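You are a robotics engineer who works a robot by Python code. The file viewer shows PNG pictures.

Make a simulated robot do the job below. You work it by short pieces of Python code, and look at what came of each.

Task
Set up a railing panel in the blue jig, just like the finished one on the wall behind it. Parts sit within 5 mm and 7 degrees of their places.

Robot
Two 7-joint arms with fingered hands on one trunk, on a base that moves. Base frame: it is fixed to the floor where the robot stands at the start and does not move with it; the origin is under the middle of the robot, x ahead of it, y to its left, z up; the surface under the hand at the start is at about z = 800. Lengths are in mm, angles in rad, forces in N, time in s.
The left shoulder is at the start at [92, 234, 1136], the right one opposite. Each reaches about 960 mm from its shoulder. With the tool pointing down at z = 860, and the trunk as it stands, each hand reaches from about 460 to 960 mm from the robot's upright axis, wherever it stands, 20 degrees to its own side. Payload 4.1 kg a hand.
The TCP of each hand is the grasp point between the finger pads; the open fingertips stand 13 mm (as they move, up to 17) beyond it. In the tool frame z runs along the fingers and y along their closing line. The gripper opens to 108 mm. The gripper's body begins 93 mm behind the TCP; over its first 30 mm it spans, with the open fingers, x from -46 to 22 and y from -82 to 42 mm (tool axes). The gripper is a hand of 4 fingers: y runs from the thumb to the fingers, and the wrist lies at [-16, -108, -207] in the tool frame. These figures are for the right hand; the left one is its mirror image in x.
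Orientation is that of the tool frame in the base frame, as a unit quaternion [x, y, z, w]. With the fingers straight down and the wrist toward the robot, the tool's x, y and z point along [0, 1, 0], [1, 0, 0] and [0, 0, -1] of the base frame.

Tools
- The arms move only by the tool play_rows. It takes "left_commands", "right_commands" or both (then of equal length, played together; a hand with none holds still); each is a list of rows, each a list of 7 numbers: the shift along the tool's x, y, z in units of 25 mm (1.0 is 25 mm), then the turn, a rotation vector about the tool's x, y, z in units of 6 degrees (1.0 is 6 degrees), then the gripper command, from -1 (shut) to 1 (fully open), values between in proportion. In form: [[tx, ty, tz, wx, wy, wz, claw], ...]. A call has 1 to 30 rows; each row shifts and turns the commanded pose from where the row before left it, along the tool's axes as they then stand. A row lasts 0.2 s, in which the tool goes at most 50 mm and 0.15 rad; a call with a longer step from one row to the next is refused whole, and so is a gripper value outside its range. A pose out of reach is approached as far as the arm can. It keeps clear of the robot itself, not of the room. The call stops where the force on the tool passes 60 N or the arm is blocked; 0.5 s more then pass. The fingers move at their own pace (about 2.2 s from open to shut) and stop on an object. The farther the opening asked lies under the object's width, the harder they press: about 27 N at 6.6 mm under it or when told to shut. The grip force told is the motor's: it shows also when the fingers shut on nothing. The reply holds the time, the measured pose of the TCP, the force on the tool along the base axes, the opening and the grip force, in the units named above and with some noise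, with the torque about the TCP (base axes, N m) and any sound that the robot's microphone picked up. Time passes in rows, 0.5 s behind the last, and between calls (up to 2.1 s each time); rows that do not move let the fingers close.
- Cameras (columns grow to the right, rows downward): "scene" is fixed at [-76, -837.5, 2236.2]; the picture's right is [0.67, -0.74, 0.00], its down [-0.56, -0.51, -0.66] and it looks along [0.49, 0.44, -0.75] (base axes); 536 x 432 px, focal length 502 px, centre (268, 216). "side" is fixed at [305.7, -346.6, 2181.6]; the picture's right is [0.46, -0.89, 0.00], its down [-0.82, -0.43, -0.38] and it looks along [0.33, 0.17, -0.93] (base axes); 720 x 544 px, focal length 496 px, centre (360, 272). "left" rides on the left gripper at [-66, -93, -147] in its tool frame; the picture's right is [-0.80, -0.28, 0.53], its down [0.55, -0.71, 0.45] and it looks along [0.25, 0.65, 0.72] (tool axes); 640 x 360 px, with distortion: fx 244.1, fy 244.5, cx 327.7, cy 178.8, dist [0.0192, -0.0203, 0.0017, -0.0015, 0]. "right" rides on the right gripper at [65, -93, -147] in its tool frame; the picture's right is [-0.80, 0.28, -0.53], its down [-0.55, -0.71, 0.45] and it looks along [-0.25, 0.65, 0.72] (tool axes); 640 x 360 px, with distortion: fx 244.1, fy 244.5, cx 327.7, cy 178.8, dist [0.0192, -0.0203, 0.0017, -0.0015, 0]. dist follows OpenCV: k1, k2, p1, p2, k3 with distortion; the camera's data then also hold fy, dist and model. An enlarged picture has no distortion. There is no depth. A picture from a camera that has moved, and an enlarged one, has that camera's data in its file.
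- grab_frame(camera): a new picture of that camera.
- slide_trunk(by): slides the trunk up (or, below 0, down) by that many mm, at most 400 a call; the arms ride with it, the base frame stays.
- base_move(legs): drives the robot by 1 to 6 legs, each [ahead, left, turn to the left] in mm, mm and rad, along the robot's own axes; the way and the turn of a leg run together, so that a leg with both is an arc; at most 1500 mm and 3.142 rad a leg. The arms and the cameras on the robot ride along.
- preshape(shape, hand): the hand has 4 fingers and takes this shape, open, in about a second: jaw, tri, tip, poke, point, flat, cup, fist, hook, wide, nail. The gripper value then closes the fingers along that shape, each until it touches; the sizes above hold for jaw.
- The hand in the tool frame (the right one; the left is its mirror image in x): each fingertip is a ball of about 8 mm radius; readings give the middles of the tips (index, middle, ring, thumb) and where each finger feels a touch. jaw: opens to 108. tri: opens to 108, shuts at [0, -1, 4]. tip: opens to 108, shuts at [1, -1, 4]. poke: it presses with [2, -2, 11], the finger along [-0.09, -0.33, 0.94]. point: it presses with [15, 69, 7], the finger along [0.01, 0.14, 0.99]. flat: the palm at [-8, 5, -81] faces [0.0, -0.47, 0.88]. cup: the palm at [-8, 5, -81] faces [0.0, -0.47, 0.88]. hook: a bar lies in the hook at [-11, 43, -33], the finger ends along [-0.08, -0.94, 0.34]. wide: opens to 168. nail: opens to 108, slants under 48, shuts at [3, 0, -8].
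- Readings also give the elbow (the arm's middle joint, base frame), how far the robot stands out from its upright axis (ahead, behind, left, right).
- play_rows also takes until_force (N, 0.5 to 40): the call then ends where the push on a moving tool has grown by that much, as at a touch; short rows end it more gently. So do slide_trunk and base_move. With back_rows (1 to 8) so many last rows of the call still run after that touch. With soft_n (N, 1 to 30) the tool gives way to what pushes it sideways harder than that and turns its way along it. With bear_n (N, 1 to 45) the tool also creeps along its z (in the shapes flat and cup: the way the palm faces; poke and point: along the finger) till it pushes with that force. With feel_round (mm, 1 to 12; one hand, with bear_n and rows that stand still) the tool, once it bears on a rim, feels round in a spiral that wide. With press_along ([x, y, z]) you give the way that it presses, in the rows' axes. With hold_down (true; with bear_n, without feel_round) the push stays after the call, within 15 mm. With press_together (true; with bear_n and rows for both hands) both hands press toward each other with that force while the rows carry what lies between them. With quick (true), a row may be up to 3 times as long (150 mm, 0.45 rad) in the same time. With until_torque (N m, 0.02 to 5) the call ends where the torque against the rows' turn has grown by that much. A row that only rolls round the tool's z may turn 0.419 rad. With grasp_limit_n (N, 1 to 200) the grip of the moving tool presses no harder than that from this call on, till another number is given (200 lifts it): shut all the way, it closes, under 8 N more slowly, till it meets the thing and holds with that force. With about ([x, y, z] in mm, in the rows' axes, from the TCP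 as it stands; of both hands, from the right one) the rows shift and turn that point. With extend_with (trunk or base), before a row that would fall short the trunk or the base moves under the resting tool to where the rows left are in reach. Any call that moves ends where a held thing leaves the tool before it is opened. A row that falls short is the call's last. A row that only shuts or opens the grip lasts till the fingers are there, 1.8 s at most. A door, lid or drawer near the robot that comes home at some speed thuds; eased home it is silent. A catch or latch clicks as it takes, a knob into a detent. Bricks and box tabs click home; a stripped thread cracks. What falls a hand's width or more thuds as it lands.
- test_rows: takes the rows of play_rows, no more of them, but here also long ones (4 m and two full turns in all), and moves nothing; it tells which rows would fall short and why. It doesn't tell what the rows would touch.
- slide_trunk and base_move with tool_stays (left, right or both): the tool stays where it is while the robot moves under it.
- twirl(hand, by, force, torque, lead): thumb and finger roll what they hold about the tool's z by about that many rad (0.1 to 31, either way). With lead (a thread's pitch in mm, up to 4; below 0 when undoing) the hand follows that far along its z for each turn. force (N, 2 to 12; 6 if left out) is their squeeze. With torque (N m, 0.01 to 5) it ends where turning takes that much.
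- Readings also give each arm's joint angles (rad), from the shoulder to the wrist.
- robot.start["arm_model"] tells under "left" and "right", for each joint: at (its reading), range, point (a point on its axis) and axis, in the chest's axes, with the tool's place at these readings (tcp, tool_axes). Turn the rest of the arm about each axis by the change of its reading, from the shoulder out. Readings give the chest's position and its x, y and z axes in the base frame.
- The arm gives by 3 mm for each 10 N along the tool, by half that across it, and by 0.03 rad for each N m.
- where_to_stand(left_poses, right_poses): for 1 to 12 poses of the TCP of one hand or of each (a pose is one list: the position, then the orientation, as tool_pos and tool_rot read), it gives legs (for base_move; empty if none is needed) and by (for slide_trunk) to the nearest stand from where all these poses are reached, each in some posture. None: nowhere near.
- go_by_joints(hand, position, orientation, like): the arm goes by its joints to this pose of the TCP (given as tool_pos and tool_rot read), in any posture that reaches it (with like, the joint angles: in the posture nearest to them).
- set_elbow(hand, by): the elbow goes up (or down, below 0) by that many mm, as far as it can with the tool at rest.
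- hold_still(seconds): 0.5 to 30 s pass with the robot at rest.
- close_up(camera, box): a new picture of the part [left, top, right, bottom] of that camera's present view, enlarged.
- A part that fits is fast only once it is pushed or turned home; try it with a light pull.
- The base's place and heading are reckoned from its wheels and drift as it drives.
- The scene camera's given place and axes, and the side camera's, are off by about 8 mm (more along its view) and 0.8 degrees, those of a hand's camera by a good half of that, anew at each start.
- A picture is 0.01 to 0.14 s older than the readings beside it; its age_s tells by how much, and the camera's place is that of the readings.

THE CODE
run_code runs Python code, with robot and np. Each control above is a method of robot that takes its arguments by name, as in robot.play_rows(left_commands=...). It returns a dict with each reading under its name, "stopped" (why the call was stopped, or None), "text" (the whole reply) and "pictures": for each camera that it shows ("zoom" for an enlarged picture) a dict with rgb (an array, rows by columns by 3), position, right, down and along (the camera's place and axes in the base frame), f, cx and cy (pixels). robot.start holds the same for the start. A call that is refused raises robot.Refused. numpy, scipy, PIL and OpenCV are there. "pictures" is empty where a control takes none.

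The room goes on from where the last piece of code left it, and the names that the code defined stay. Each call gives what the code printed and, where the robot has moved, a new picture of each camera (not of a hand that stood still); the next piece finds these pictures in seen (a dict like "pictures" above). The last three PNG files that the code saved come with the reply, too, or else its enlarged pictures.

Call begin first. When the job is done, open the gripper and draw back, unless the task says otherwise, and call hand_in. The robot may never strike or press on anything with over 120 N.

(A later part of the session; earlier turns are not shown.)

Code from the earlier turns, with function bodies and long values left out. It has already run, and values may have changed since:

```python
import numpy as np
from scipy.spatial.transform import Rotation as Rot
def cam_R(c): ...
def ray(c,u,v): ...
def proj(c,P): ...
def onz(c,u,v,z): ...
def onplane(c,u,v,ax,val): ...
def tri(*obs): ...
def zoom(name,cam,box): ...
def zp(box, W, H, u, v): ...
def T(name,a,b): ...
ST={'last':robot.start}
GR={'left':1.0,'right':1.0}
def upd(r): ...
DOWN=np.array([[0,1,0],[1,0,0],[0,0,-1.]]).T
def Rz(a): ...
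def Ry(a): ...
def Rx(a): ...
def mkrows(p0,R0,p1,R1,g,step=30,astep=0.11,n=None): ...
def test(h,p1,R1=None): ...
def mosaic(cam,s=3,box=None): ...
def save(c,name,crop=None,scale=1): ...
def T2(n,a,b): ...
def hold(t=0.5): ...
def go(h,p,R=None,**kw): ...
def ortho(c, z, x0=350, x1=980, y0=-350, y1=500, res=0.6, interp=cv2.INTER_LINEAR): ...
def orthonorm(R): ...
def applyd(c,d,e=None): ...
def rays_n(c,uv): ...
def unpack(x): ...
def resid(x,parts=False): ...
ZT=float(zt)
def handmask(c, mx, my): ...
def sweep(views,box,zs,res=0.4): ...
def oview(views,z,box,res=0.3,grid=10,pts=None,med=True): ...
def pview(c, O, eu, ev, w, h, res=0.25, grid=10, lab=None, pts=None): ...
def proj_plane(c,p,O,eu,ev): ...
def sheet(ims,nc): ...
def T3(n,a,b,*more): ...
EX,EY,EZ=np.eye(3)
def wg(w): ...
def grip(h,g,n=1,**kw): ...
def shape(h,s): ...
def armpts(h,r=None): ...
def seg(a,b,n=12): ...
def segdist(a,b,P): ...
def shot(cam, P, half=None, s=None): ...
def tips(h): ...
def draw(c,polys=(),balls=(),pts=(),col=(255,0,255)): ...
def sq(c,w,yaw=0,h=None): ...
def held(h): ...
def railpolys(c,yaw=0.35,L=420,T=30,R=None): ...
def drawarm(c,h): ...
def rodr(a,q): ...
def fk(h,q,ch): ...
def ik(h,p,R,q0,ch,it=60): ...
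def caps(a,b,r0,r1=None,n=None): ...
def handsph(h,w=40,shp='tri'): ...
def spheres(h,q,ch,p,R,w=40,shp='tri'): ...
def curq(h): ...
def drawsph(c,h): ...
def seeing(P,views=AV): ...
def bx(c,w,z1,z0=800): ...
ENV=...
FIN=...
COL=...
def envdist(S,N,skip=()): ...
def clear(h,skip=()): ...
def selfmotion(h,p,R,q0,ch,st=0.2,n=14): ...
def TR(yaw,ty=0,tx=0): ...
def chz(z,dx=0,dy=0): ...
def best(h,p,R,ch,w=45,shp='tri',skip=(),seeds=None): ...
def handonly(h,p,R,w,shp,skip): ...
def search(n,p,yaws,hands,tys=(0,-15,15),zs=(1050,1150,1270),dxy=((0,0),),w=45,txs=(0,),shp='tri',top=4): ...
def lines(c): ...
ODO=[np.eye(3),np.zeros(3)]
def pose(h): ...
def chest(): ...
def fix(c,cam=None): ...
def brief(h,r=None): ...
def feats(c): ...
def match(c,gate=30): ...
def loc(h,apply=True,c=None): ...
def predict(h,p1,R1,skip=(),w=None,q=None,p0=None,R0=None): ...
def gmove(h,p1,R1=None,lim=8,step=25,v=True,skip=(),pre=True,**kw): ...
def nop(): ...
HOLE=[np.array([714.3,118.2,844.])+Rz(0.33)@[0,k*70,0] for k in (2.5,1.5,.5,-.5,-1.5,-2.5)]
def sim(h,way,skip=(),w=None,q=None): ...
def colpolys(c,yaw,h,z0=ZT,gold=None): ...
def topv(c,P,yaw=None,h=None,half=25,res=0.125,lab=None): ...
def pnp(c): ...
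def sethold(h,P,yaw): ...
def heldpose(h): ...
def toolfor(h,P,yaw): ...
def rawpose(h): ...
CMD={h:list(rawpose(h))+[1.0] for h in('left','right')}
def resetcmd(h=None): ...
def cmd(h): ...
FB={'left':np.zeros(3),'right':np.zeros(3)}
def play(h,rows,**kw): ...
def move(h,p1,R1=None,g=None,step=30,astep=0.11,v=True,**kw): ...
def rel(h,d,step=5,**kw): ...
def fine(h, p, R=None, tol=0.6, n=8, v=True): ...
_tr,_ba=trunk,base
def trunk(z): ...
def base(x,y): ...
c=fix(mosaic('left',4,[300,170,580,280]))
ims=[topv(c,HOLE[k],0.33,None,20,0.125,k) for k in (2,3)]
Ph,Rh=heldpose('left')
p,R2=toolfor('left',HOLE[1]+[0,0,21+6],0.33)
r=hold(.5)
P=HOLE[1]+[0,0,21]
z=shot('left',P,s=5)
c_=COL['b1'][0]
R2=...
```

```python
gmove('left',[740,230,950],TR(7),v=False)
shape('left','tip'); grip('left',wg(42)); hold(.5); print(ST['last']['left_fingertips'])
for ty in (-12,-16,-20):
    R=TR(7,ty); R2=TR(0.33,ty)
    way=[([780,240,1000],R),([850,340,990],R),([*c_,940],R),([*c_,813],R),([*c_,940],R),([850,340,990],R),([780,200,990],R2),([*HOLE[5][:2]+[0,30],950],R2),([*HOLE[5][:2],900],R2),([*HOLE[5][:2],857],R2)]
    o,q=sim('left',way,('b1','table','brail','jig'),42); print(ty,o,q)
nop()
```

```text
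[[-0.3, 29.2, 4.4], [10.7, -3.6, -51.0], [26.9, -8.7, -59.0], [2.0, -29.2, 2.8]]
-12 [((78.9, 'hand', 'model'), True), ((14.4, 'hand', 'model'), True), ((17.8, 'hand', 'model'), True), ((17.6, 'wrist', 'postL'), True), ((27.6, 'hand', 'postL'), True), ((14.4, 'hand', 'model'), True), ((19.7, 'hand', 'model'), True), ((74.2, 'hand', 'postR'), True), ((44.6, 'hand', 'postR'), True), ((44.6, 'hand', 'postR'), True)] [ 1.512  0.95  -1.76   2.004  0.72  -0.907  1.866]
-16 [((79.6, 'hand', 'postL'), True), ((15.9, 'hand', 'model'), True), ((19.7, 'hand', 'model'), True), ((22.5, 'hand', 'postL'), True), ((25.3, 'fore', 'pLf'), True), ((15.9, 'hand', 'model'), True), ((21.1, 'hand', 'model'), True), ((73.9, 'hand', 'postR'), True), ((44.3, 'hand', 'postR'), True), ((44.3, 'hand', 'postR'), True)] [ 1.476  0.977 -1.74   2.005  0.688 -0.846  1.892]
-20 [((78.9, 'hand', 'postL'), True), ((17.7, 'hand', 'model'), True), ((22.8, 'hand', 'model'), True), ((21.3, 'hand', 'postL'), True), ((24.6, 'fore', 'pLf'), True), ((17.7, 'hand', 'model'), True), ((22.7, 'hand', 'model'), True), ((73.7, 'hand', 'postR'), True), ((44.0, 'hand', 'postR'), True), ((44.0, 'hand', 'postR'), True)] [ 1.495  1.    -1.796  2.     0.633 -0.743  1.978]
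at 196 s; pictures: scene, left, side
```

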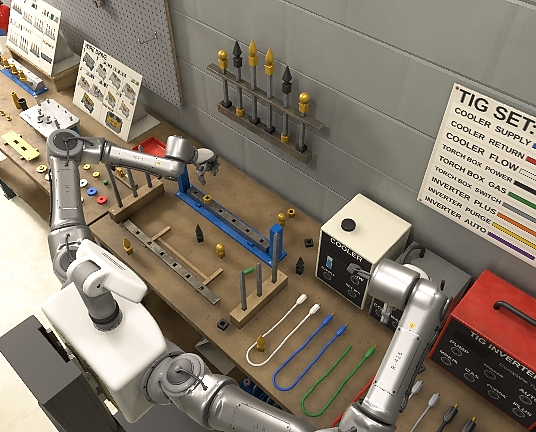

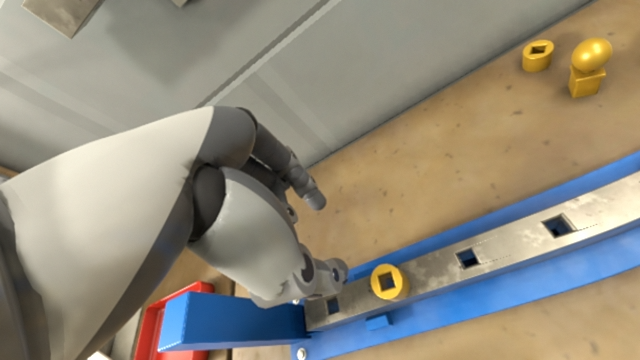

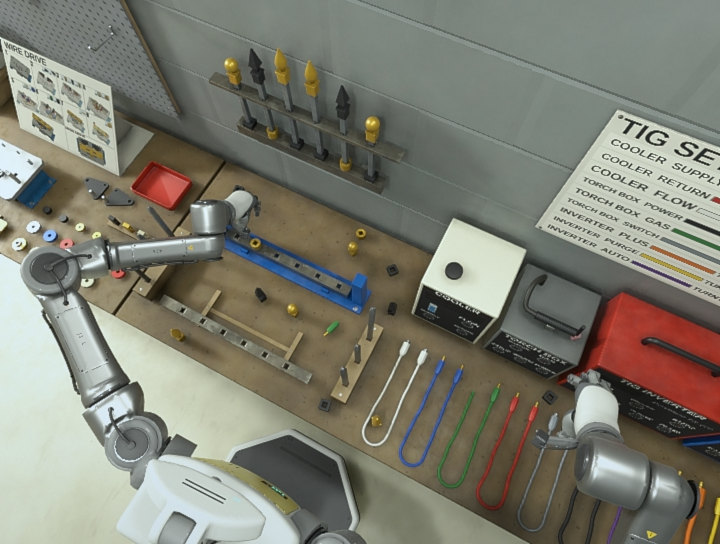

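```python
def tcpfor(P,R,off=(0,0,3.5)): return np.array(P,float)-R@np.array(off,float)
R=TR(7,-15); G=tcpfor([*c_,ZT+9.3],R)
for p in ([780,240,990],[838,340,975],G+[-3,0,115]): gmove('left',p,R,step=15,v=False)
gmove('left',G+[0,0,30],R,step=10,skip=('b1',)); hold(.5)
P=np.array([*c_,813.5]); z=shot('left',P,s=4)
save(sheet([draw(z,colpolys(c_,7,13),tips('left')),topv(z,P,7,13,22.5)],2),'o1'); brief('left')
```

```text
left [865.1 397.1 843.5] yaw,rx,ry [  7.  -15.    0.2] F [-0.7, -0.2, 0.0] w 42.2 gf 0.1
   clear (22.3, 'fore', 'pLn') q [ 1.29  1.06 -1.47  0.76  2.06 -0.71  0.01]
left [865.1 397.2 843.5] yaw,rx,ry [  6.9 -15.    0.1] F [0.4, -0.6, 0.0] w 42.2 gf 0.1
at 208 s; pictures: scene, left, side, o1.png
```

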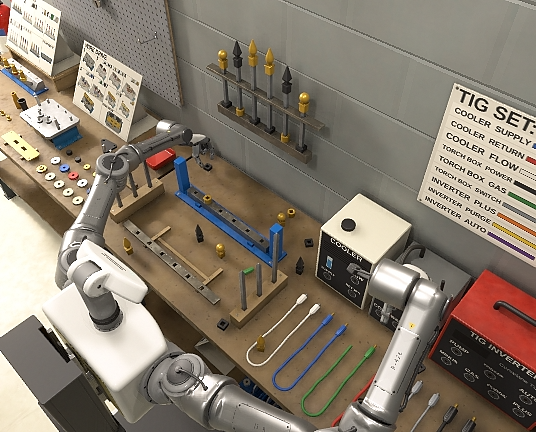

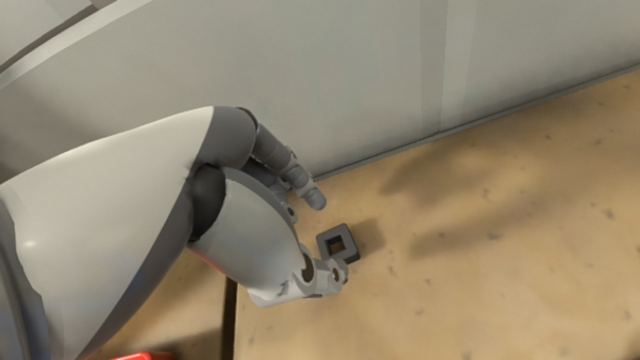

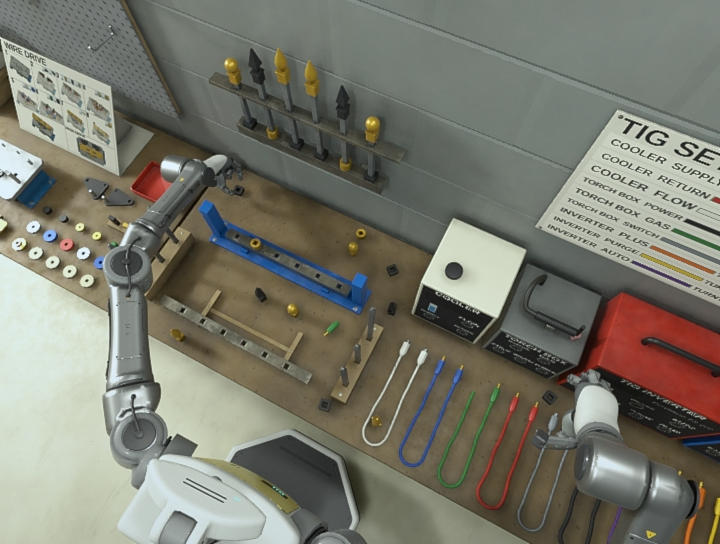

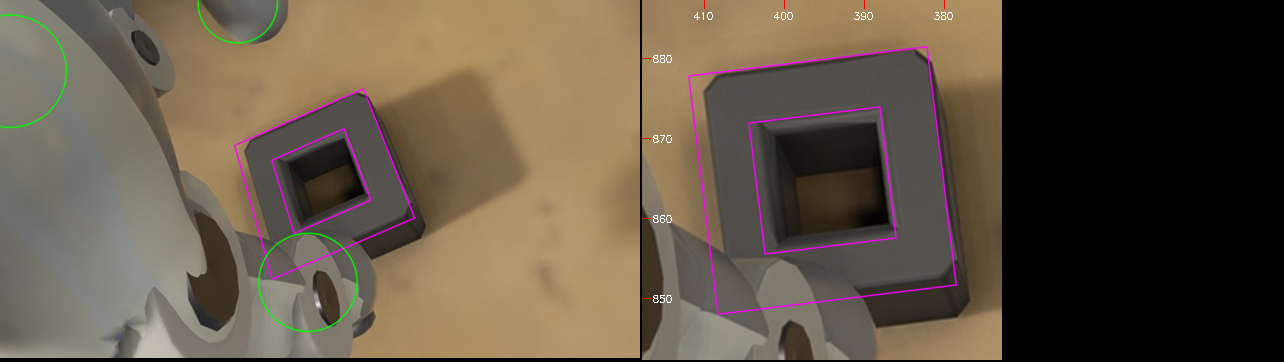

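```python
def pinch(h,lim=10,w0=32):
    grip(h,wg(w0),grasp_limit_n=lim); grip(h,-1,2,grasp_limit_n=lim); r=hold(.5)
    if r[h+'_finger_force']<0.7*min(lim,26): r=hold(1)
    brief(h); print('  touch',r.get(h+'_touch'),'F',r[h+'_mean force'])
c_=[864.6,394.3]; G=tcpfor([*c_,ZT+9.3],R)
move('left',G+[0,0,8],R,step=5,v=False); r=move('left',G,R,step=2,until_force=3); print(clear('left',('b1','table')))
pinch('left'); P=np.array([*c_,813.5]); sethold('left',P,7)
rel('left',[0,0,25]); hold(.5); Ph,Rh=heldpose('left'); z=shot('left',Ph,s=5)
save(sheet([draw(z,colpolys(Ph,7,13,Ph[2]-13),tips('left')),topv(z,Ph,7,13,22.5)],2),'o1'); print(Ph)
```

```text
left [863.6 394.2 813.8] yaw,rx,ry [  6.9 -15.    0.1] F [1.2, -0.2, 1.6] w 41.9 gf 0.1
(20.7, 'wrist', 'postL')
left [864.4 394.3 813. ] yaw,rx,ry [  7.  -15.    0.1] F [0.1, 0.6, 0.4] w 28.0 gf 10.0
  touch [[-1.6, 15.0, 3.5], None, None, [0.2, -13.8, 3.2]] F [-0.18, 0.14, 0.58]
left [863.8 393.6 838.1] yaw,rx,ry [  6.9 -15.    0.1] F [-0.5, -0.5, -0.9] w 27.8 gf 10.1
[864.001 393.699 838.4  ]
at 216 s; pictures: scene, left, side, o1.png
```

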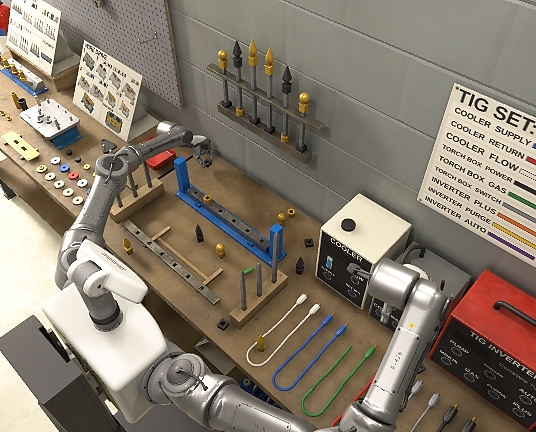

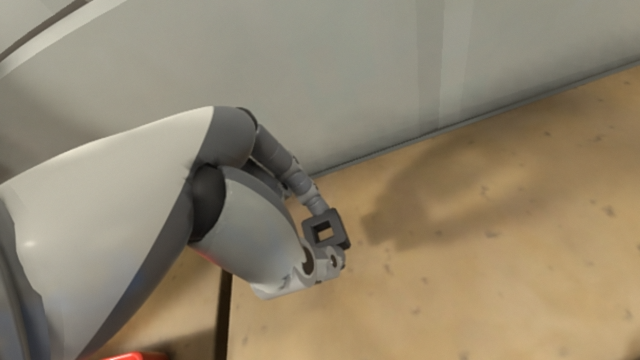

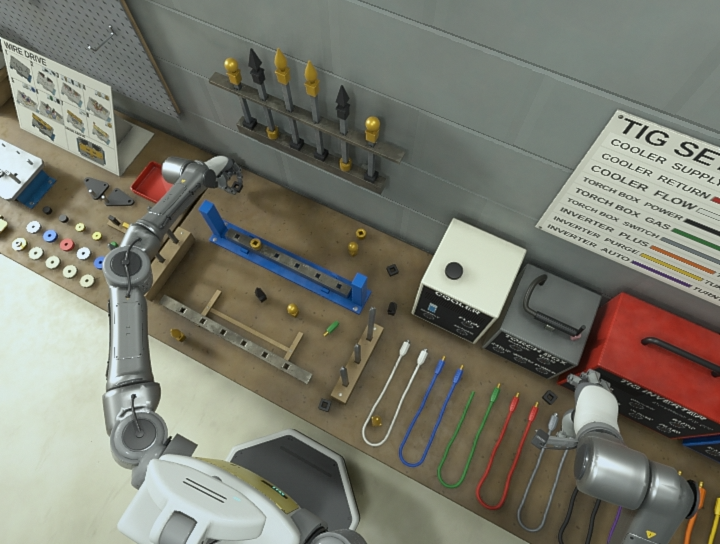

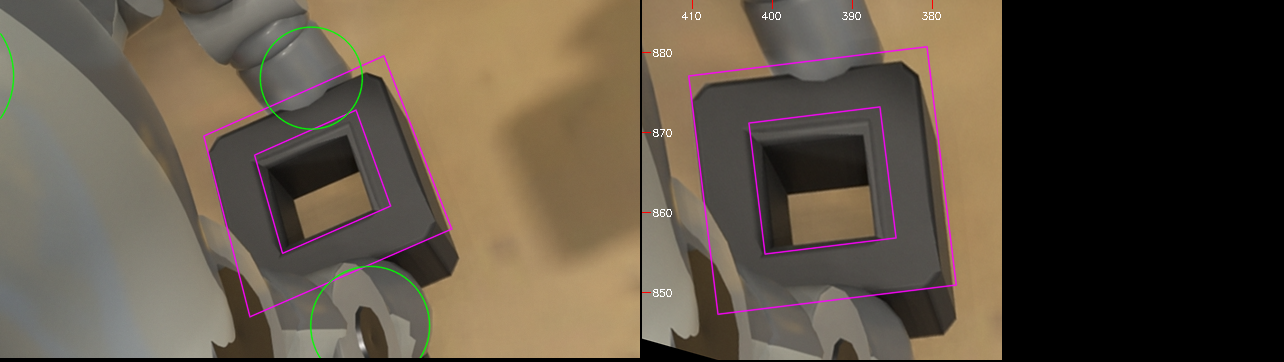

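```python
del ENV['b1']
sethold('left',Ph+[-0.6,0.5,0],6.3)
for p in (G+[-3,0,115],[838,340,975],[780,240,990]): gmove('left',p,R,step=15,v=False)
def setdown(h,k,hh,press=1.5):
    p,R2=toolfor(h,HOLE[k]+[0,0,hh+25],0.33); gmove(h,p,R2,step=10,v=False,skip=('brail',))
    p,R2=toolfor(h,HOLE[k]+[0,0,hh+6],0.33); move(h,p,R2,step=6,v=False); fine(h,p,R2,v=False)
    r=rel(h,[0,0,-9],step=1,until_force=press); r=hold(.5); print('F',r[h+'_mean force'],'held',heldpose(h)[0],'hole',HOLE[k])
    return lookcol(h,k,hh)
def lookcol(h,k,hh):
    P=HOLE[k]+[0,0,hh]; z=shot(h,P,s=5); im=topv(z,P,0.33,hh,22); save(im,'o1'); return im
p,R2=toolfor('left',HOLE[5]+[0,30,100],0.33); gmove('left',p,R2,step=20)
setdown('left',5,13);
```

```text
left [717.  -27.  942.8] yaw,rx,ry [  1.1 -14.9  -0.1] F [0.5, -1.1, -1.7] w 27.9 gf 10.6
   clear (72.8, 'hand', 'postR') q [ 1.65  1.11 -1.72  2.09  0.92 -0.88  1.77]
left [715.4 -57.6 858.5] yaw,rx,ry [  0.7 -14.9   0.2] F [-1.1, 0.4, 0.3] w 27.9 gf 9.9 STOP stopped in row 6 (left hand): the force on the tool changed by as much as was asked; the commanded pose now li
F [0.13, 0.13, -0.07] held [714.847 -56.72  859.001] hole [715.308 -56.797 844.   ]
at 238 s; pictures: scene, left, side, o1.png
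```

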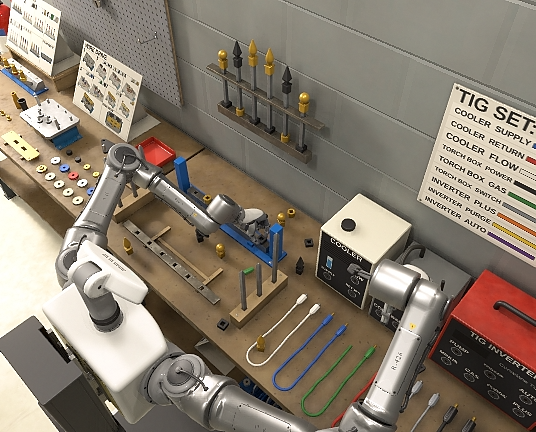

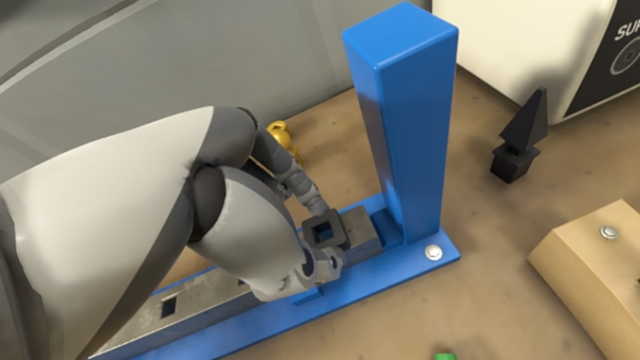

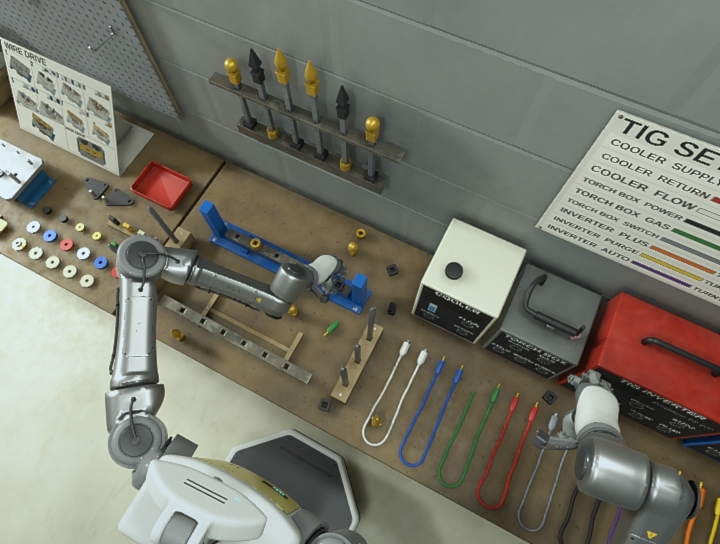

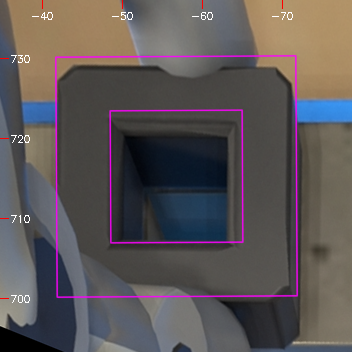

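```python
def release(h,w=42,up=35):
    grip(h,wg(w)); hold(.5); rel(h,[0,0,up],step=6,v=False); hold(.5)
rel('left',[0.6,0,-1],v=False); release('left'); lookcol('left',5,13); ENV['c5']=bx(HOLE[5],30,857)
DXY=[(50,dy) for dy in (-450,-300,-150,0,150,300)]
search('ball2',[841.2,-36,820],[-117,-27,63],['left','right'],tys=(0,),zs=(1110,),dxy=DXY,w=36,shp='tri',top=5)
search('ball2',[841.2,-36,820],[-117,-27,63],['left','right'],tys=(-20,20,0),zs=(1110,),dxy=[(50,-150)],w=36,shp='tip',top=5)
sv=ENV.pop('ball2')
for shp in('tri','tip'):
  search('g2',[*COL['g2'][0],816],[-90,-75,-60,-46,44,60,75,90],['left','right'],tys=(0,-15,15,-25,25),zs=(1110,),dxy=[(50,-300),(50,-150),(50,0),(50,150)],w=40,shp=shp,top=6)
ENV['ball2']=sv
```

```text
ball2
    (10.8, 'hand', 'g2') right -27 0 0 1110 50 0 [ 1.85  0.25 -2.37  0.86 -1.26  0.82 -1.68]
    (10.3, 'hand', 'g2') left -27 0 0 1110 50 -450 [ 1.4   1.07 -1.7   1.18  2.02 -0.56 -0.27]
    (-8.0, 'fore', 'postR') left 63 0 0 1110 50 -300 [ 0.99 -0.03  0.17  0.93 -0.64 -1.64  1.15]
ball2
    (27.7, 'hand', 'g2') left -117 20 0 1110 50 -150 [ 1.58  0.47 -2.55  0.65  0.45  1.16  0.64]
    (14.8, 'hand', 'g2') left -27 0 0 1110 50 -150 [ 1.53  0.75 -1.82  1.45  1.21 -0.53  0.86]
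    (12.0, 'hand', 'g2') left -27 -20 0 1110 50 -150 [ 1.48  0.75 -1.68  1.26  1.97 -0.49  0.25]
    (6.6, 'wrist', 'postR') right -27 20 0 1110 50 -150 [ 1.9   0.03 -2.54  0.8  -1.05  0.54 -1.4 ]
    (-7.3, 'wrist', 'postR') left 63 -20 0 1110 50 -150 [ 1.95  0.3  -2.54  1.49  1.42 -0.77  2.9 ]
g2
    (20.6, 'hand', 'wall') right -90 25 0 1110 50 150 [ 1.67  0.21 -2.55  0.47 -1.14  1.13 -0.82]
    (19.6, 'hand', 'wall') left -90 25 0 1110 50 -300 [ 1.46  0.62 -2.54  0.53  0.57  0.99  0.76]
    (18.7, 'wrist', 'model') right 90 -25 0 1110 50 150 [ 1.62  0.42 -2.41  0.48 -2.81 -0.91 -2.02]
    (13.8, 'hand', 'wall') right -75 15 0 1110 50 150 [ 1.68  0.26 -2.55  0.48 -1.06  1.06 -1.2 ]
    (13.6, 'hand', 'wall') right -75 25 0 1110 50 0 [ 1.64 -0.01 -2.54  0.24 -1.09  1.12 -1.01]
    (12.5, 'hand', 'wall') left -75 25 0 1110 50 -300 [ 1.6   0.7  -2.55  0.93  0.69  0.59  0.77]
g2
    (21.6, 'hand', 'wall') right -90 25 0 1110 50 150 [ 1.67  0.21 -2.55  0.47 -1.14  1.13 -0.82]
    (21.5, 'hand', 'wall') right -75 25 0 1110 50 0 [ 1.64 -0.01 -2.54  0.24 -1.09  1.12 -1.01]
    (20.0, 'hand', 'wall') left -90 25 0 1110 50 -300 [ 1.46  0.62 -2.54  0.53  0.57  0.99  0.76]
    (18.7, 'wrist', 'model') right 90 -25 0 1110 50 150 [ 1.62  0.42 -2.41  0.48 -2.81 -0.91 -2.02]
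    (18.6, 'hand', 'wall') right -75 15 0 1110 50 150 [ 1.68  0.26 -2.55  0.48 -1.06  1.06 -1.2 ]
    (14.9, 'hand', 'wall') right -60 25 0 1110 50 0 [ 1.77  0.11 -2.53  0.6  -1.16  0.83 -1.03]
at 242 s; pictures: scene, left, side, o1.png
```

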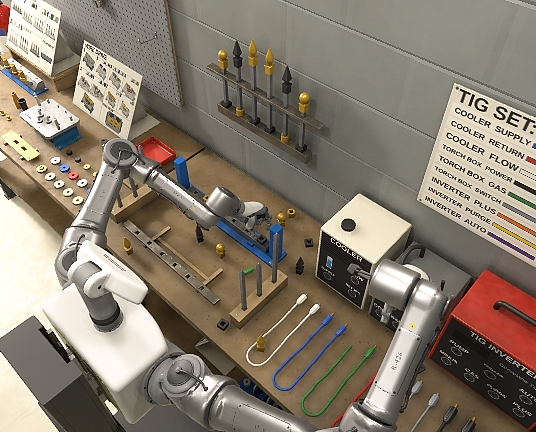

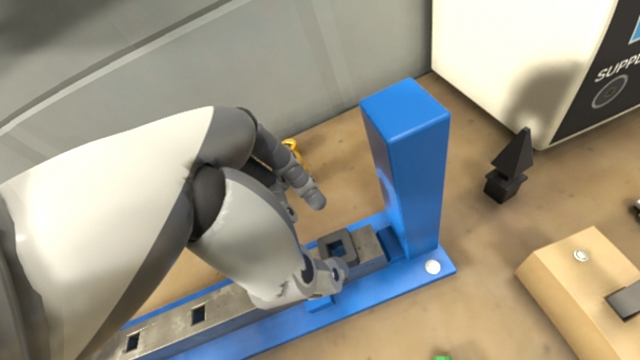

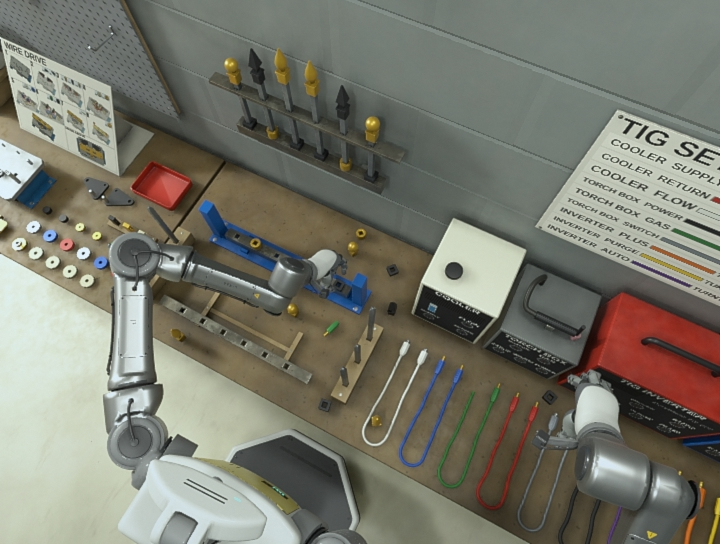

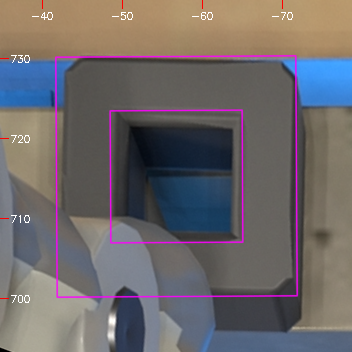

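```python
gmove('left',[730,20,980],TR(-10),v=False)
shape('left','tri'); grip('left',wg(44)); hold(.5)
B=np.array([841.2,-36,849.8]); R=TR(-25); G=tcpfor(B+[0,0,-1],R)
print(sim('left',[([820,-25,950],R),(G+[0,0,45],R),(G,R)],('ball2',)))
gmove('left',[820,-25,950],R,step=15,v=False); gmove('left',G+[0,0,42],R,step=10,skip=('ball2',)); hold(.5)
def finpolys(c,yaw,z0=ZT):
    t=np.array([c[0],c[1],z0]); return [sq(t,20.5,yaw),sq(t+[0,0,30],23.5,yaw)]
def circ3(c,P,r):
    d=P-c['position']; d/=np.linalg.norm(d); a_=np.cross(d,EZ); a_/=np.linalg.norm(a_); b_=np.cross(d,a_); t=np.linspace(0,6.2832,40)[:,None]; return P+r*(np.cos(t)*a_+np.sin(t)*b_)
z=shot('left',B-[0,0,18],s=4); save(draw(z,finpolys(B,-27)+[circ3(z,B,14)],tips('left')),'o1',scale=1.5)
```

```text
([((52.8, 'hand', 'model'), True), ((52.8, 'hand', 'wall'), True), ((23.6, 'hand', 'g2'), True)], array([ 1.597,  0.775, -1.816,  1.479,  1.246, -0.581,  0.887]))
left [842.3 -37.  894.3] yaw,rx,ry [-24.9   0.2   0. ] F [0.9, -0.4, 0.3] w 44.1 gf 0.0
   clear (51.7, 'hand', 'wall') q [ 1.66  0.82 -1.79  1.52  1.31 -0.63  0.86]
at 254 s; pictures: scene, left, side, o1.png
```

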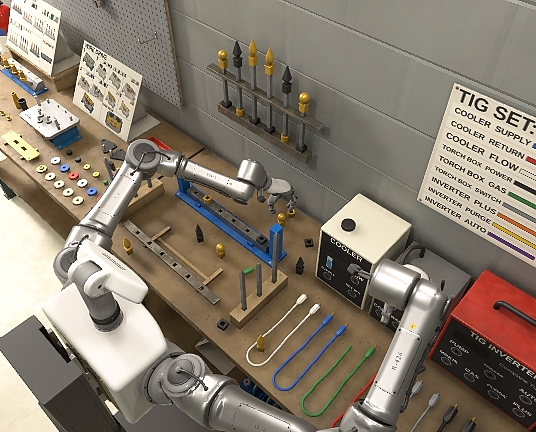

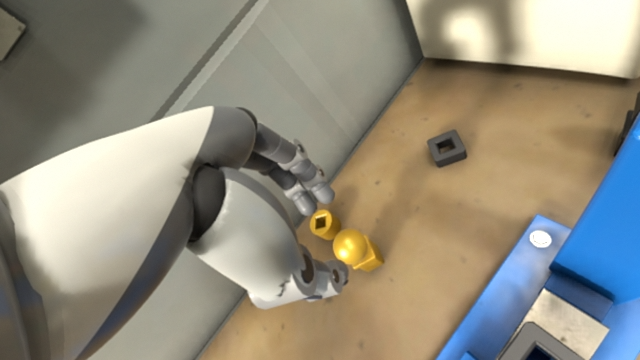

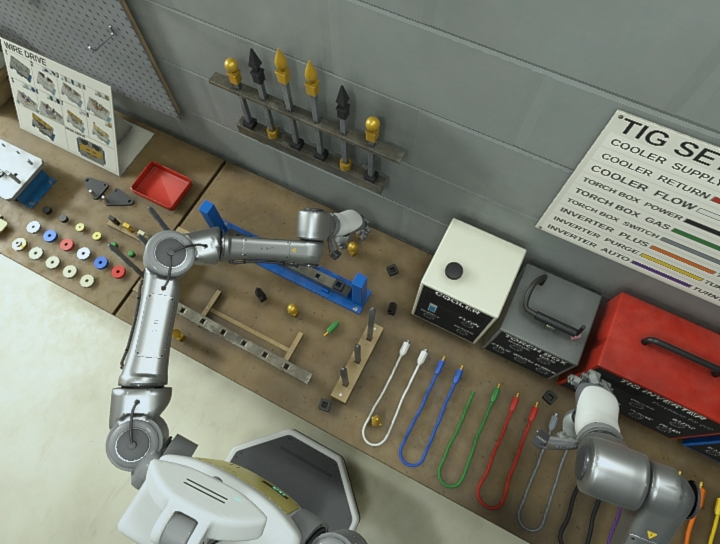

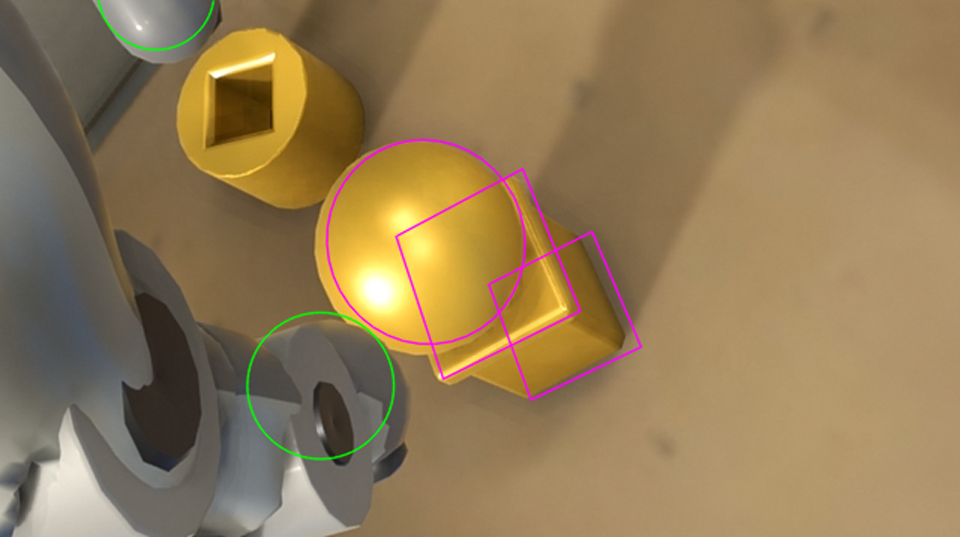

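```python
B=np.array([841.2,-35.2,849.8]); G=tcpfor(B+[0,0,-1],R)
move('left',G+[0,0,8],R,step=6,v=False,until_force=3); move('left',G,R,step=3,until_force=3); fine('left',G,R,tol=.8,v=False)
pinch('left',10); sethold('left',[B[0],B[1],ZT],-27)
rel('left',[0,0,30],step=5); r=hold(1); print(r['left_mean force'],r['left_touch'])
Ph,Rh=heldpose('left'); z=shot('left',Ph+[0,0,30],s=4); z2=shot('scene',Ph+[0,0,30])
save(sheet([draw(c,finpolys(Ph,-27,Ph[2])+[circ3(c,Ph+[0,0,49.2],14.7)]) for c in(z,z2)],2),'o1')
```

```text
left [841.3 -35.  851.9] yaw,rx,ry [-24.9   0.2   0. ] F [-1.0, 0.6, -0.3] w 44.5 gf 0.0
left [841.2 -35.  851.7] yaw,rx,ry [-24.9   0.2   0. ] F [0.1, 0.2, -0.5] w 25.4 gf 8.6
  touch [[-6.0, 13.6, 3.8], [7.6, 14.9, 3.6], None, [0.4, -13.9, 3.7]] F [-0.42, -0.15, 0.45]
left [840.1 -34.5 881.8] yaw,rx,ry [-24.9   0.1  -0.1] F [-0.5, -0.7, -0.3] w 24.6 gf 9.8
[0.12, 0.24, -0.71] [[-6.6, 14.0, 4.2], [7.9, 15.4, 3.8], None, [1.5, -14.0, 3.8]]
at 262 s; pictures: scene, left, side, o1.png
```

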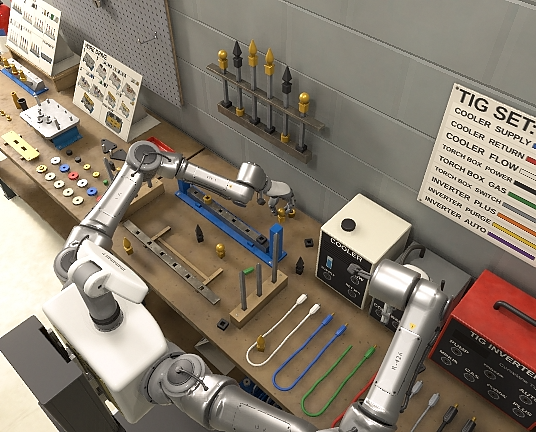

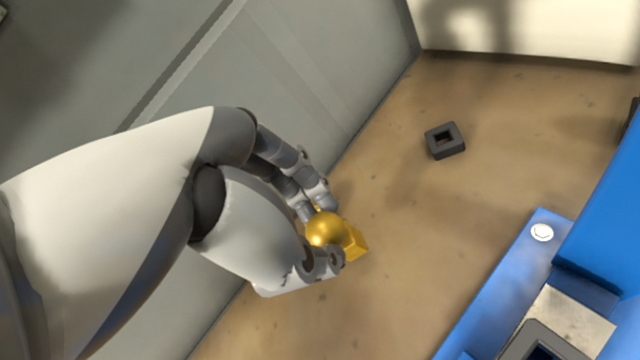

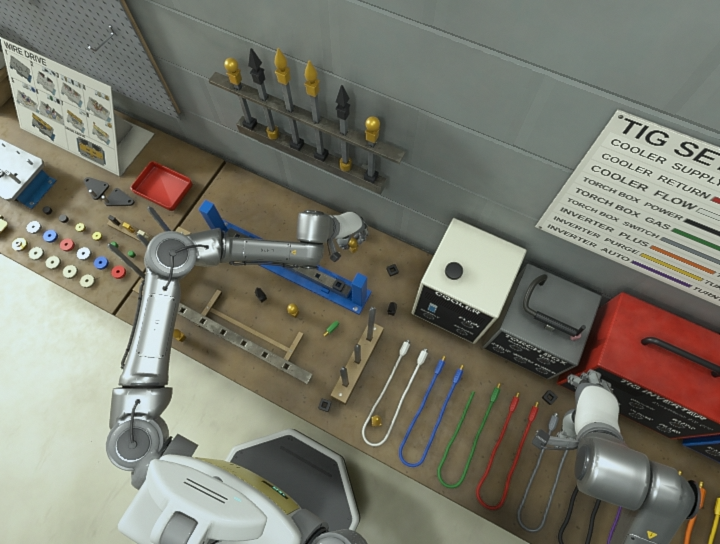

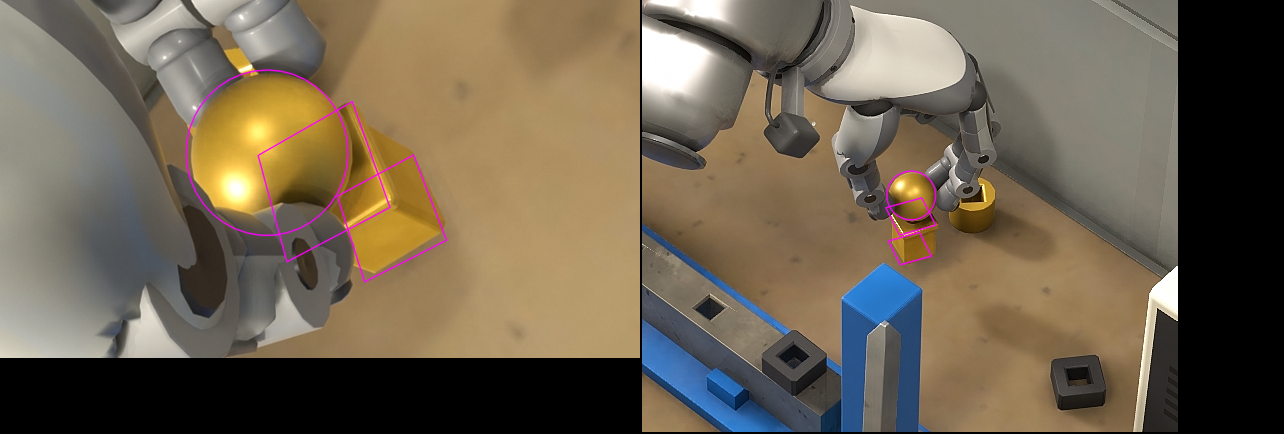

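```python
del ENV['ball2']
p,R2=toolfor('left',[610,230,ZT+6],0)
way=[([830,-20,975],R),([700,150,985],R2),(p+[0,0,120],R2),(p,R2)]
o,q=sim('left',way); print(o)
for w_ in way: gmove('left',*w_,step=15,v=False)
r=rel('left',[0,0,-9],step=1,until_force=1.5); hold(.5); print(heldpose('left')[0])
release('left',44,50); FIN['ball2']=([610,230],0,865); ENV['ball2']=bx([610,230],30,865)
B=np.array([610,230,849.8]); z=shot('left',B-[0,0,18],s=4); save(draw(z,finpolys(B,0)+[circ3(z,B,14.7)],tips('left')),'o1')
```

```text
[((27.8, 'hand', 'model'), True), ((34.7, 'hand', 'model'), True), ((94.1, 'hand', 'spear1'), True), ((45.1, 'hand', 'table'), True)]
left [610.6 231.5 851.6] yaw,rx,ry [ 2.   0.2 -0.2] F [0.3, -0.4, 0.5] w 24.6 gf 10.1 STOP stopped in row 8 (left hand): the force on the tool changed by as much as was asked; the commanded pose now li
[610.474 231.277 800.643]
at 284 s; pictures: scene, left, side, o1.png
```

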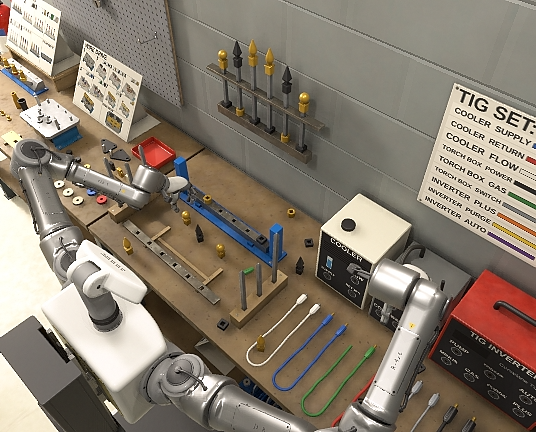

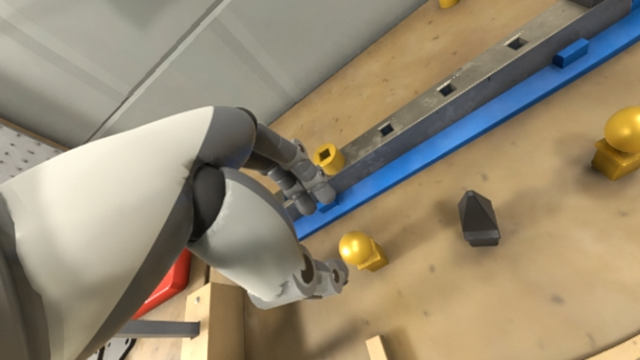

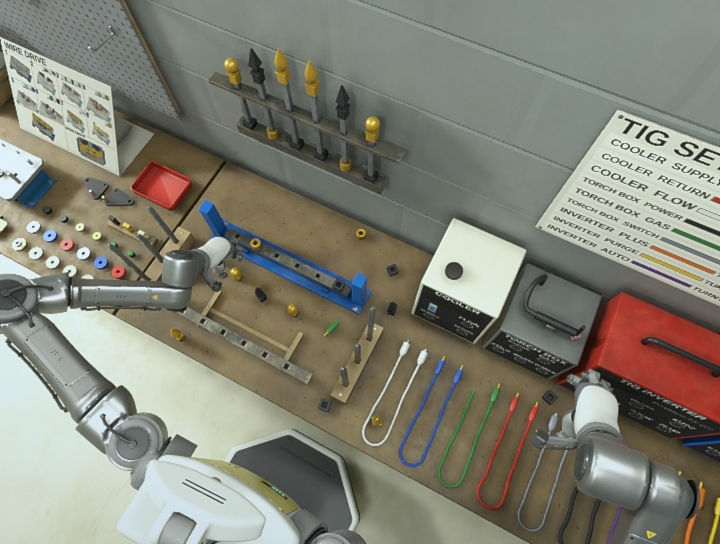

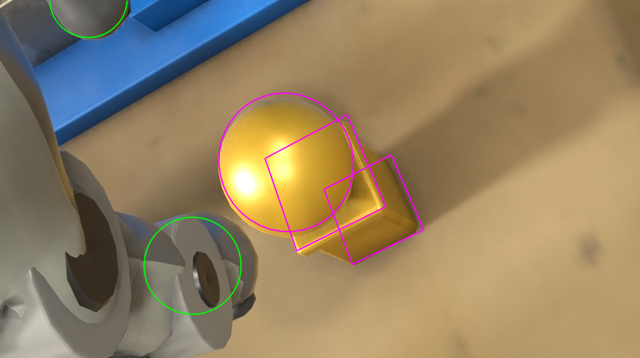

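```python
gmove('left',[600,230,1130],DOWN,v=False); gmove('left',[540,330,1280],DOWN)
print(pose('right')[0],clear('right'))
base(50,150); print(clear('left'),clear('right'))
shape('right','tip'); grip('right',wg(42))
gmove('right',[600,-50,1130],TR(0)); gmove('right',[620,20,1030],TR(0)); hold(1)
_=loc('right'); nop()
```

```text
left [ 537.   330.9 1281. ] yaw,rx,ry [0.1 0.  0. ] F [-0.3, -0.3, -0.3] w 43.8 gf 0.0
   clear (195.1, 'hand', 'pLn') q [ 2.22  1.85 -1.45  1.9   1.82 -1.57  0.56]
[ 568.144 -627.507 1256.7  ] (209.9, 'hand', 'inv')
base [47.3, 154.6, 0.002] None
(143.6, 'hand', 'sign') (182.8, 'hand', 'pRf')
right [ 600.3  -50.5 1129.1] yaw,rx,ry [-0.3 -0.1 -0.2] F [0.5, 0.6, -1.3] w 43.4 gf 0.1
   clear (92.1, 'hand', 'pRf') q [ 1.72  1.34 -1.1   1.94 -1.66  1.5  -2.12]
right [ 620.2   20.  1029.9] yaw,rx,ry [-0.1  0.2  0. ] F [0.6, -0.2, 0.3] w 43.4 gf 0.2
   clear (136.6, 'elbow', 'pRn') q [ 1.62  1.12 -1.18  1.98 -1.86  1.44 -1.9 ]
loc n 227 shift at [802. 130.] [0.9 2. ] turn 0.01 res 0.32
at 306 s; pictures: scene, right, left, side
```

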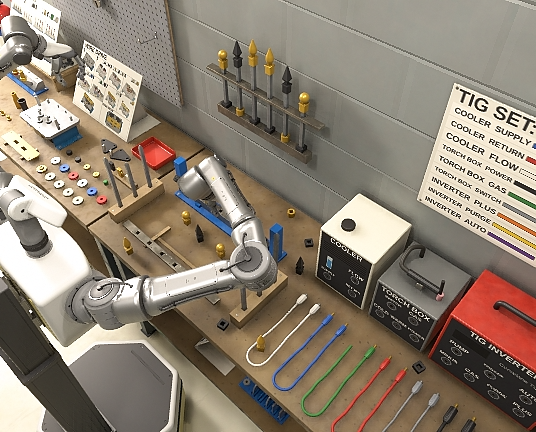

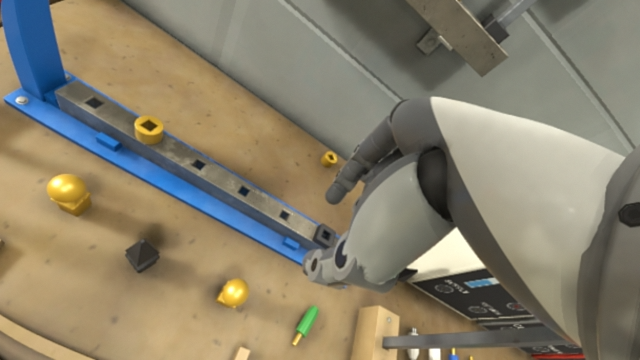

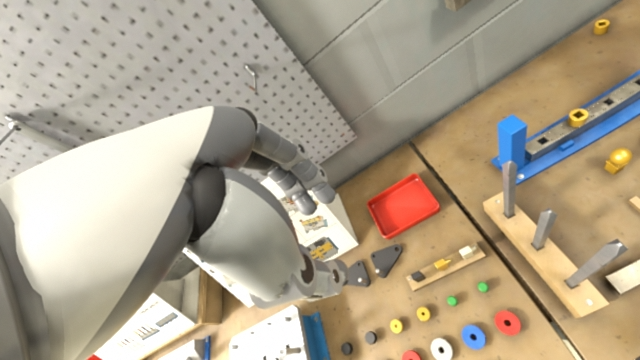

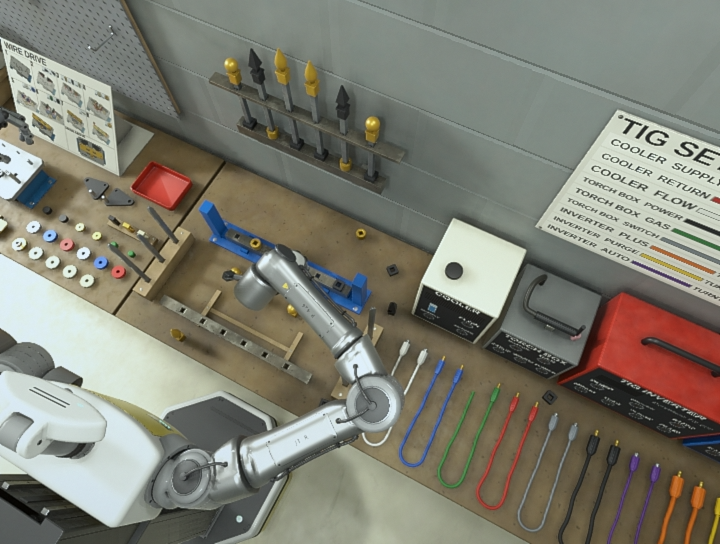

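```python
c_=COL['g2'][0]
for yaw,ty in [(-60,20),(-60,25),(-70,20),(-70,25),(-70,30),(-80,28)]:
    R=TR(yaw,ty); R2=TR(yaw+46,ty); G=tcpfor([*c_,ZT+12],R); Hh=tcpfor(HOLE[4]+[0,0,12],R2)
    way=[([780,20,960],R),(G+[-10,0,60],R),(G,R),(G+[-10,0,60],R),([800,20,920],R),(Hh+[0,0,60],R2),(Hh,R2)]
    o,q=sim('right',way,('g2','table','brail','jig'),40); print(yaw,ty,[(x[0],) if x[1] else 'X' for x in o]); print('   ',sim('right',way[:3],('g2','table'),40)[1])
nop()
```

```text
-60 20 [((36.3, 'elbow', 'pRn'),), ((-10.4, 'elbow', 'pRn'),), ((-16.3, 'elbow', 'pRn'),), ((-16.2, 'elbow', 'pRn'),), ((-9.7, 'elbow', 'pRn'),), ((14.3, 'elbow', 'pRn'),), ((11.7, 'fore', 'pRf'),)]
    [ 1.371  0.569 -1.28   0.862 -2.318  1.228 -1.261]
-60 25 [((31.1, 'elbow', 'pRn'),), ((-21.7, 'elbow', 'pRn'),), ((-33.6, 'elbow', 'pRn'),), ((-33.6, 'elbow', 'pRn'),), ((-18.7, 'elbow', 'pRn'),), ((9.6, 'elbow', 'pRn'),), ((7.0, 'fore', 'pRf'),)]
    [ 1.34   0.613 -1.264  0.959 -2.374  1.193 -1.161]
-70 20 [((37.4, 'elbow', 'pRn'),), ((5.9, 'elbow', 'pRn'),), ((8.0, 'elbow', 'pRn'),), ((8.1, 'elbow', 'pRn'),), ((4.7, 'elbow', 'pRn'),), ((16.0, 'elbow', 'pRn'),), ((22.8, 'fore', 'pRn'),)]
    [ 1.397  0.497 -1.289  0.76  -2.328  1.325 -1.143]
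-70 25 [((30.4, 'elbow', 'pRn'),), ((-8.8, 'elbow', 'pRn'),), ((-10.9, 'elbow', 'pRn'),), ((-10.9, 'elbow', 'pRn'),), ((-9.5, 'elbow', 'pRn'),), ((8.6, 'elbow', 'pRn'),), ((19.1, 'hand', 'c5'),)]
    [ 1.368  0.544 -1.276  0.875 -2.389  1.303 -1.033]
-70 30 [((22.6, 'elbow', 'pRn'),), ((-23.1, 'elbow', 'pRn'),), ((-27.5, 'elbow', 'pRn'),), ((-27.5, 'elbow', 'pRn'),), ((-21.6, 'elbow', 'pRn'),), ((0.7, 'elbow', 'pRn'),), ((15.0, 'hand', 'c5'),)]
    [ 1.337  0.581 -1.262  0.973 -2.457  1.281 -0.929]
-80 28 [((27.3, 'elbow', 'pRn'),), ((1.6, 'elbow', 'pRn'),), ((6.3, 'elbow', 'pRn'),), ((6.2, 'elbow', 'pRn'),), ((0.2, 'elbow', 'pRn'),), ((5.9, 'elbow', 'pRn'),), ((12.0, 'fore', 'pRn'),)]
    [ 1.378  0.486 -1.274  0.817 -2.431  1.39  -0.868]
at 306 s; pictures: none, as the robot has not moved
```

```python
gmove('right',[700,30,1000],TR(-40,10))
r=upd(robot.set_elbow(hand='right',by=130)); print(r['right_elbow'],curq('right'),r['stopped']); brief('right')
for yaw,ty in [(-60,20),(-65,22),(-70,20),(-70,25),(-80,25)]:
    R=TR(yaw,ty); R2=TR(yaw+46,ty); G=tcpfor([*c_,ZT+12],R); Hh=tcpfor(HOLE[4]+[0,0,12],R2)
    way=[([780,20,960],R),(G+[-10,0,60],R),(G,R),(G+[-10,0,60],R),([800,20,920],R),(Hh+[0,0,60],R2),(Hh,R2)]
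    o,q=sim('right',way,('g2','table','brail','jig'),40); print(yaw,ty,[(x[0],) if x[1] else 'X' for x in o]); print('   ',sim('right',way[:3],('g2','table'),40)[1])
nop()
```

```text
right [ 700.8   29.8 1000.1] yaw,rx,ry [-40.    9.8   0.2] F [0.0, -0.1, -0.1] w 43.4 gf 0.1
   clear (87.5, 'elbow', 'pRn') q [ 1.62  0.92 -1.25  1.73 -2.01  1.66 -1.27]
[432.3, -204.7, 1345.7] [ 2.094  0.885 -1.944  1.709 -1.696  1.21  -1.143] None
right [701.1  29.3 999.9] yaw,rx,ry [-40.    9.8   0.2] F [0.0, -0.5, 0.9] w 43.4 gf 0.0
-60 20 [((77.1, 'hand', 'postR'),), ((26.3, 'hand', 'wall'),), ((16.3, 'hand', 'wall'),), ((18.3, 'hand', 'wall'),), ((38.2, 'hand', 'wall'),), ((45.8, 'hand', 'postR'),), ((23.7, 'hand', 'c5'),)]
    [ 1.622  0.528 -1.966  0.812 -1.773  0.961 -1.131]
-65 22 [((76.9, 'hand', 'postR'),), ((28.4, 'hand', 'wall'),), ((18.4, 'hand', 'wall'),), ((20.4, 'hand', 'wall'),), ((40.3, 'hand', 'wall'),), ((43.0, 'hand', 'postR'),), ((21.7, 'hand', 'c5'),)]
    [ 1.626  0.509 -1.976  0.807 -1.786  0.997 -1.021]
-70 20 [((79.3, 'hand', 'postR'),), ((30.7, 'hand', 'wall'),), ((20.7, 'hand', 'wall'),), ((22.7, 'hand', 'wall'),), ((42.3, 'hand', 'model'),), ((47.0, 'hand', 'postR'),), ((23.2, 'hand', 'c5'),)]
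    [ 1.62   0.455 -1.984  0.708 -1.726  1.077 -1.039]
-70 25 [((77.1, 'hand', 'postR'),), ((30.6, 'hand', 'wall'),), ((20.6, 'hand', 'wall'),), ((22.6, 'hand', 'wall'),), ((42.5, 'hand', 'wall'),), ((39.2, 'hand', 'postR'),), ((19.1, 'hand', 'c5'),)]
    [ 1.63   0.495 -1.986  0.816 -1.815  1.027 -0.885]
-80 25 [((82.0, 'hand', 'postR'),), ((34.0, 'wrist', 'model'),), ((25.3, 'hand', 'wall'),), ((27.3, 'hand', 'wall'),), ((41.4, 'hand', 'model'),), ((43.5, 'hand', 'postR'),), ((19.1, 'hand', 'c5'),)]
    [ 1.621  0.413 -2.002  0.685 -1.749  1.143 -0.823]
at 311 s; pictures: scene, right, side
```

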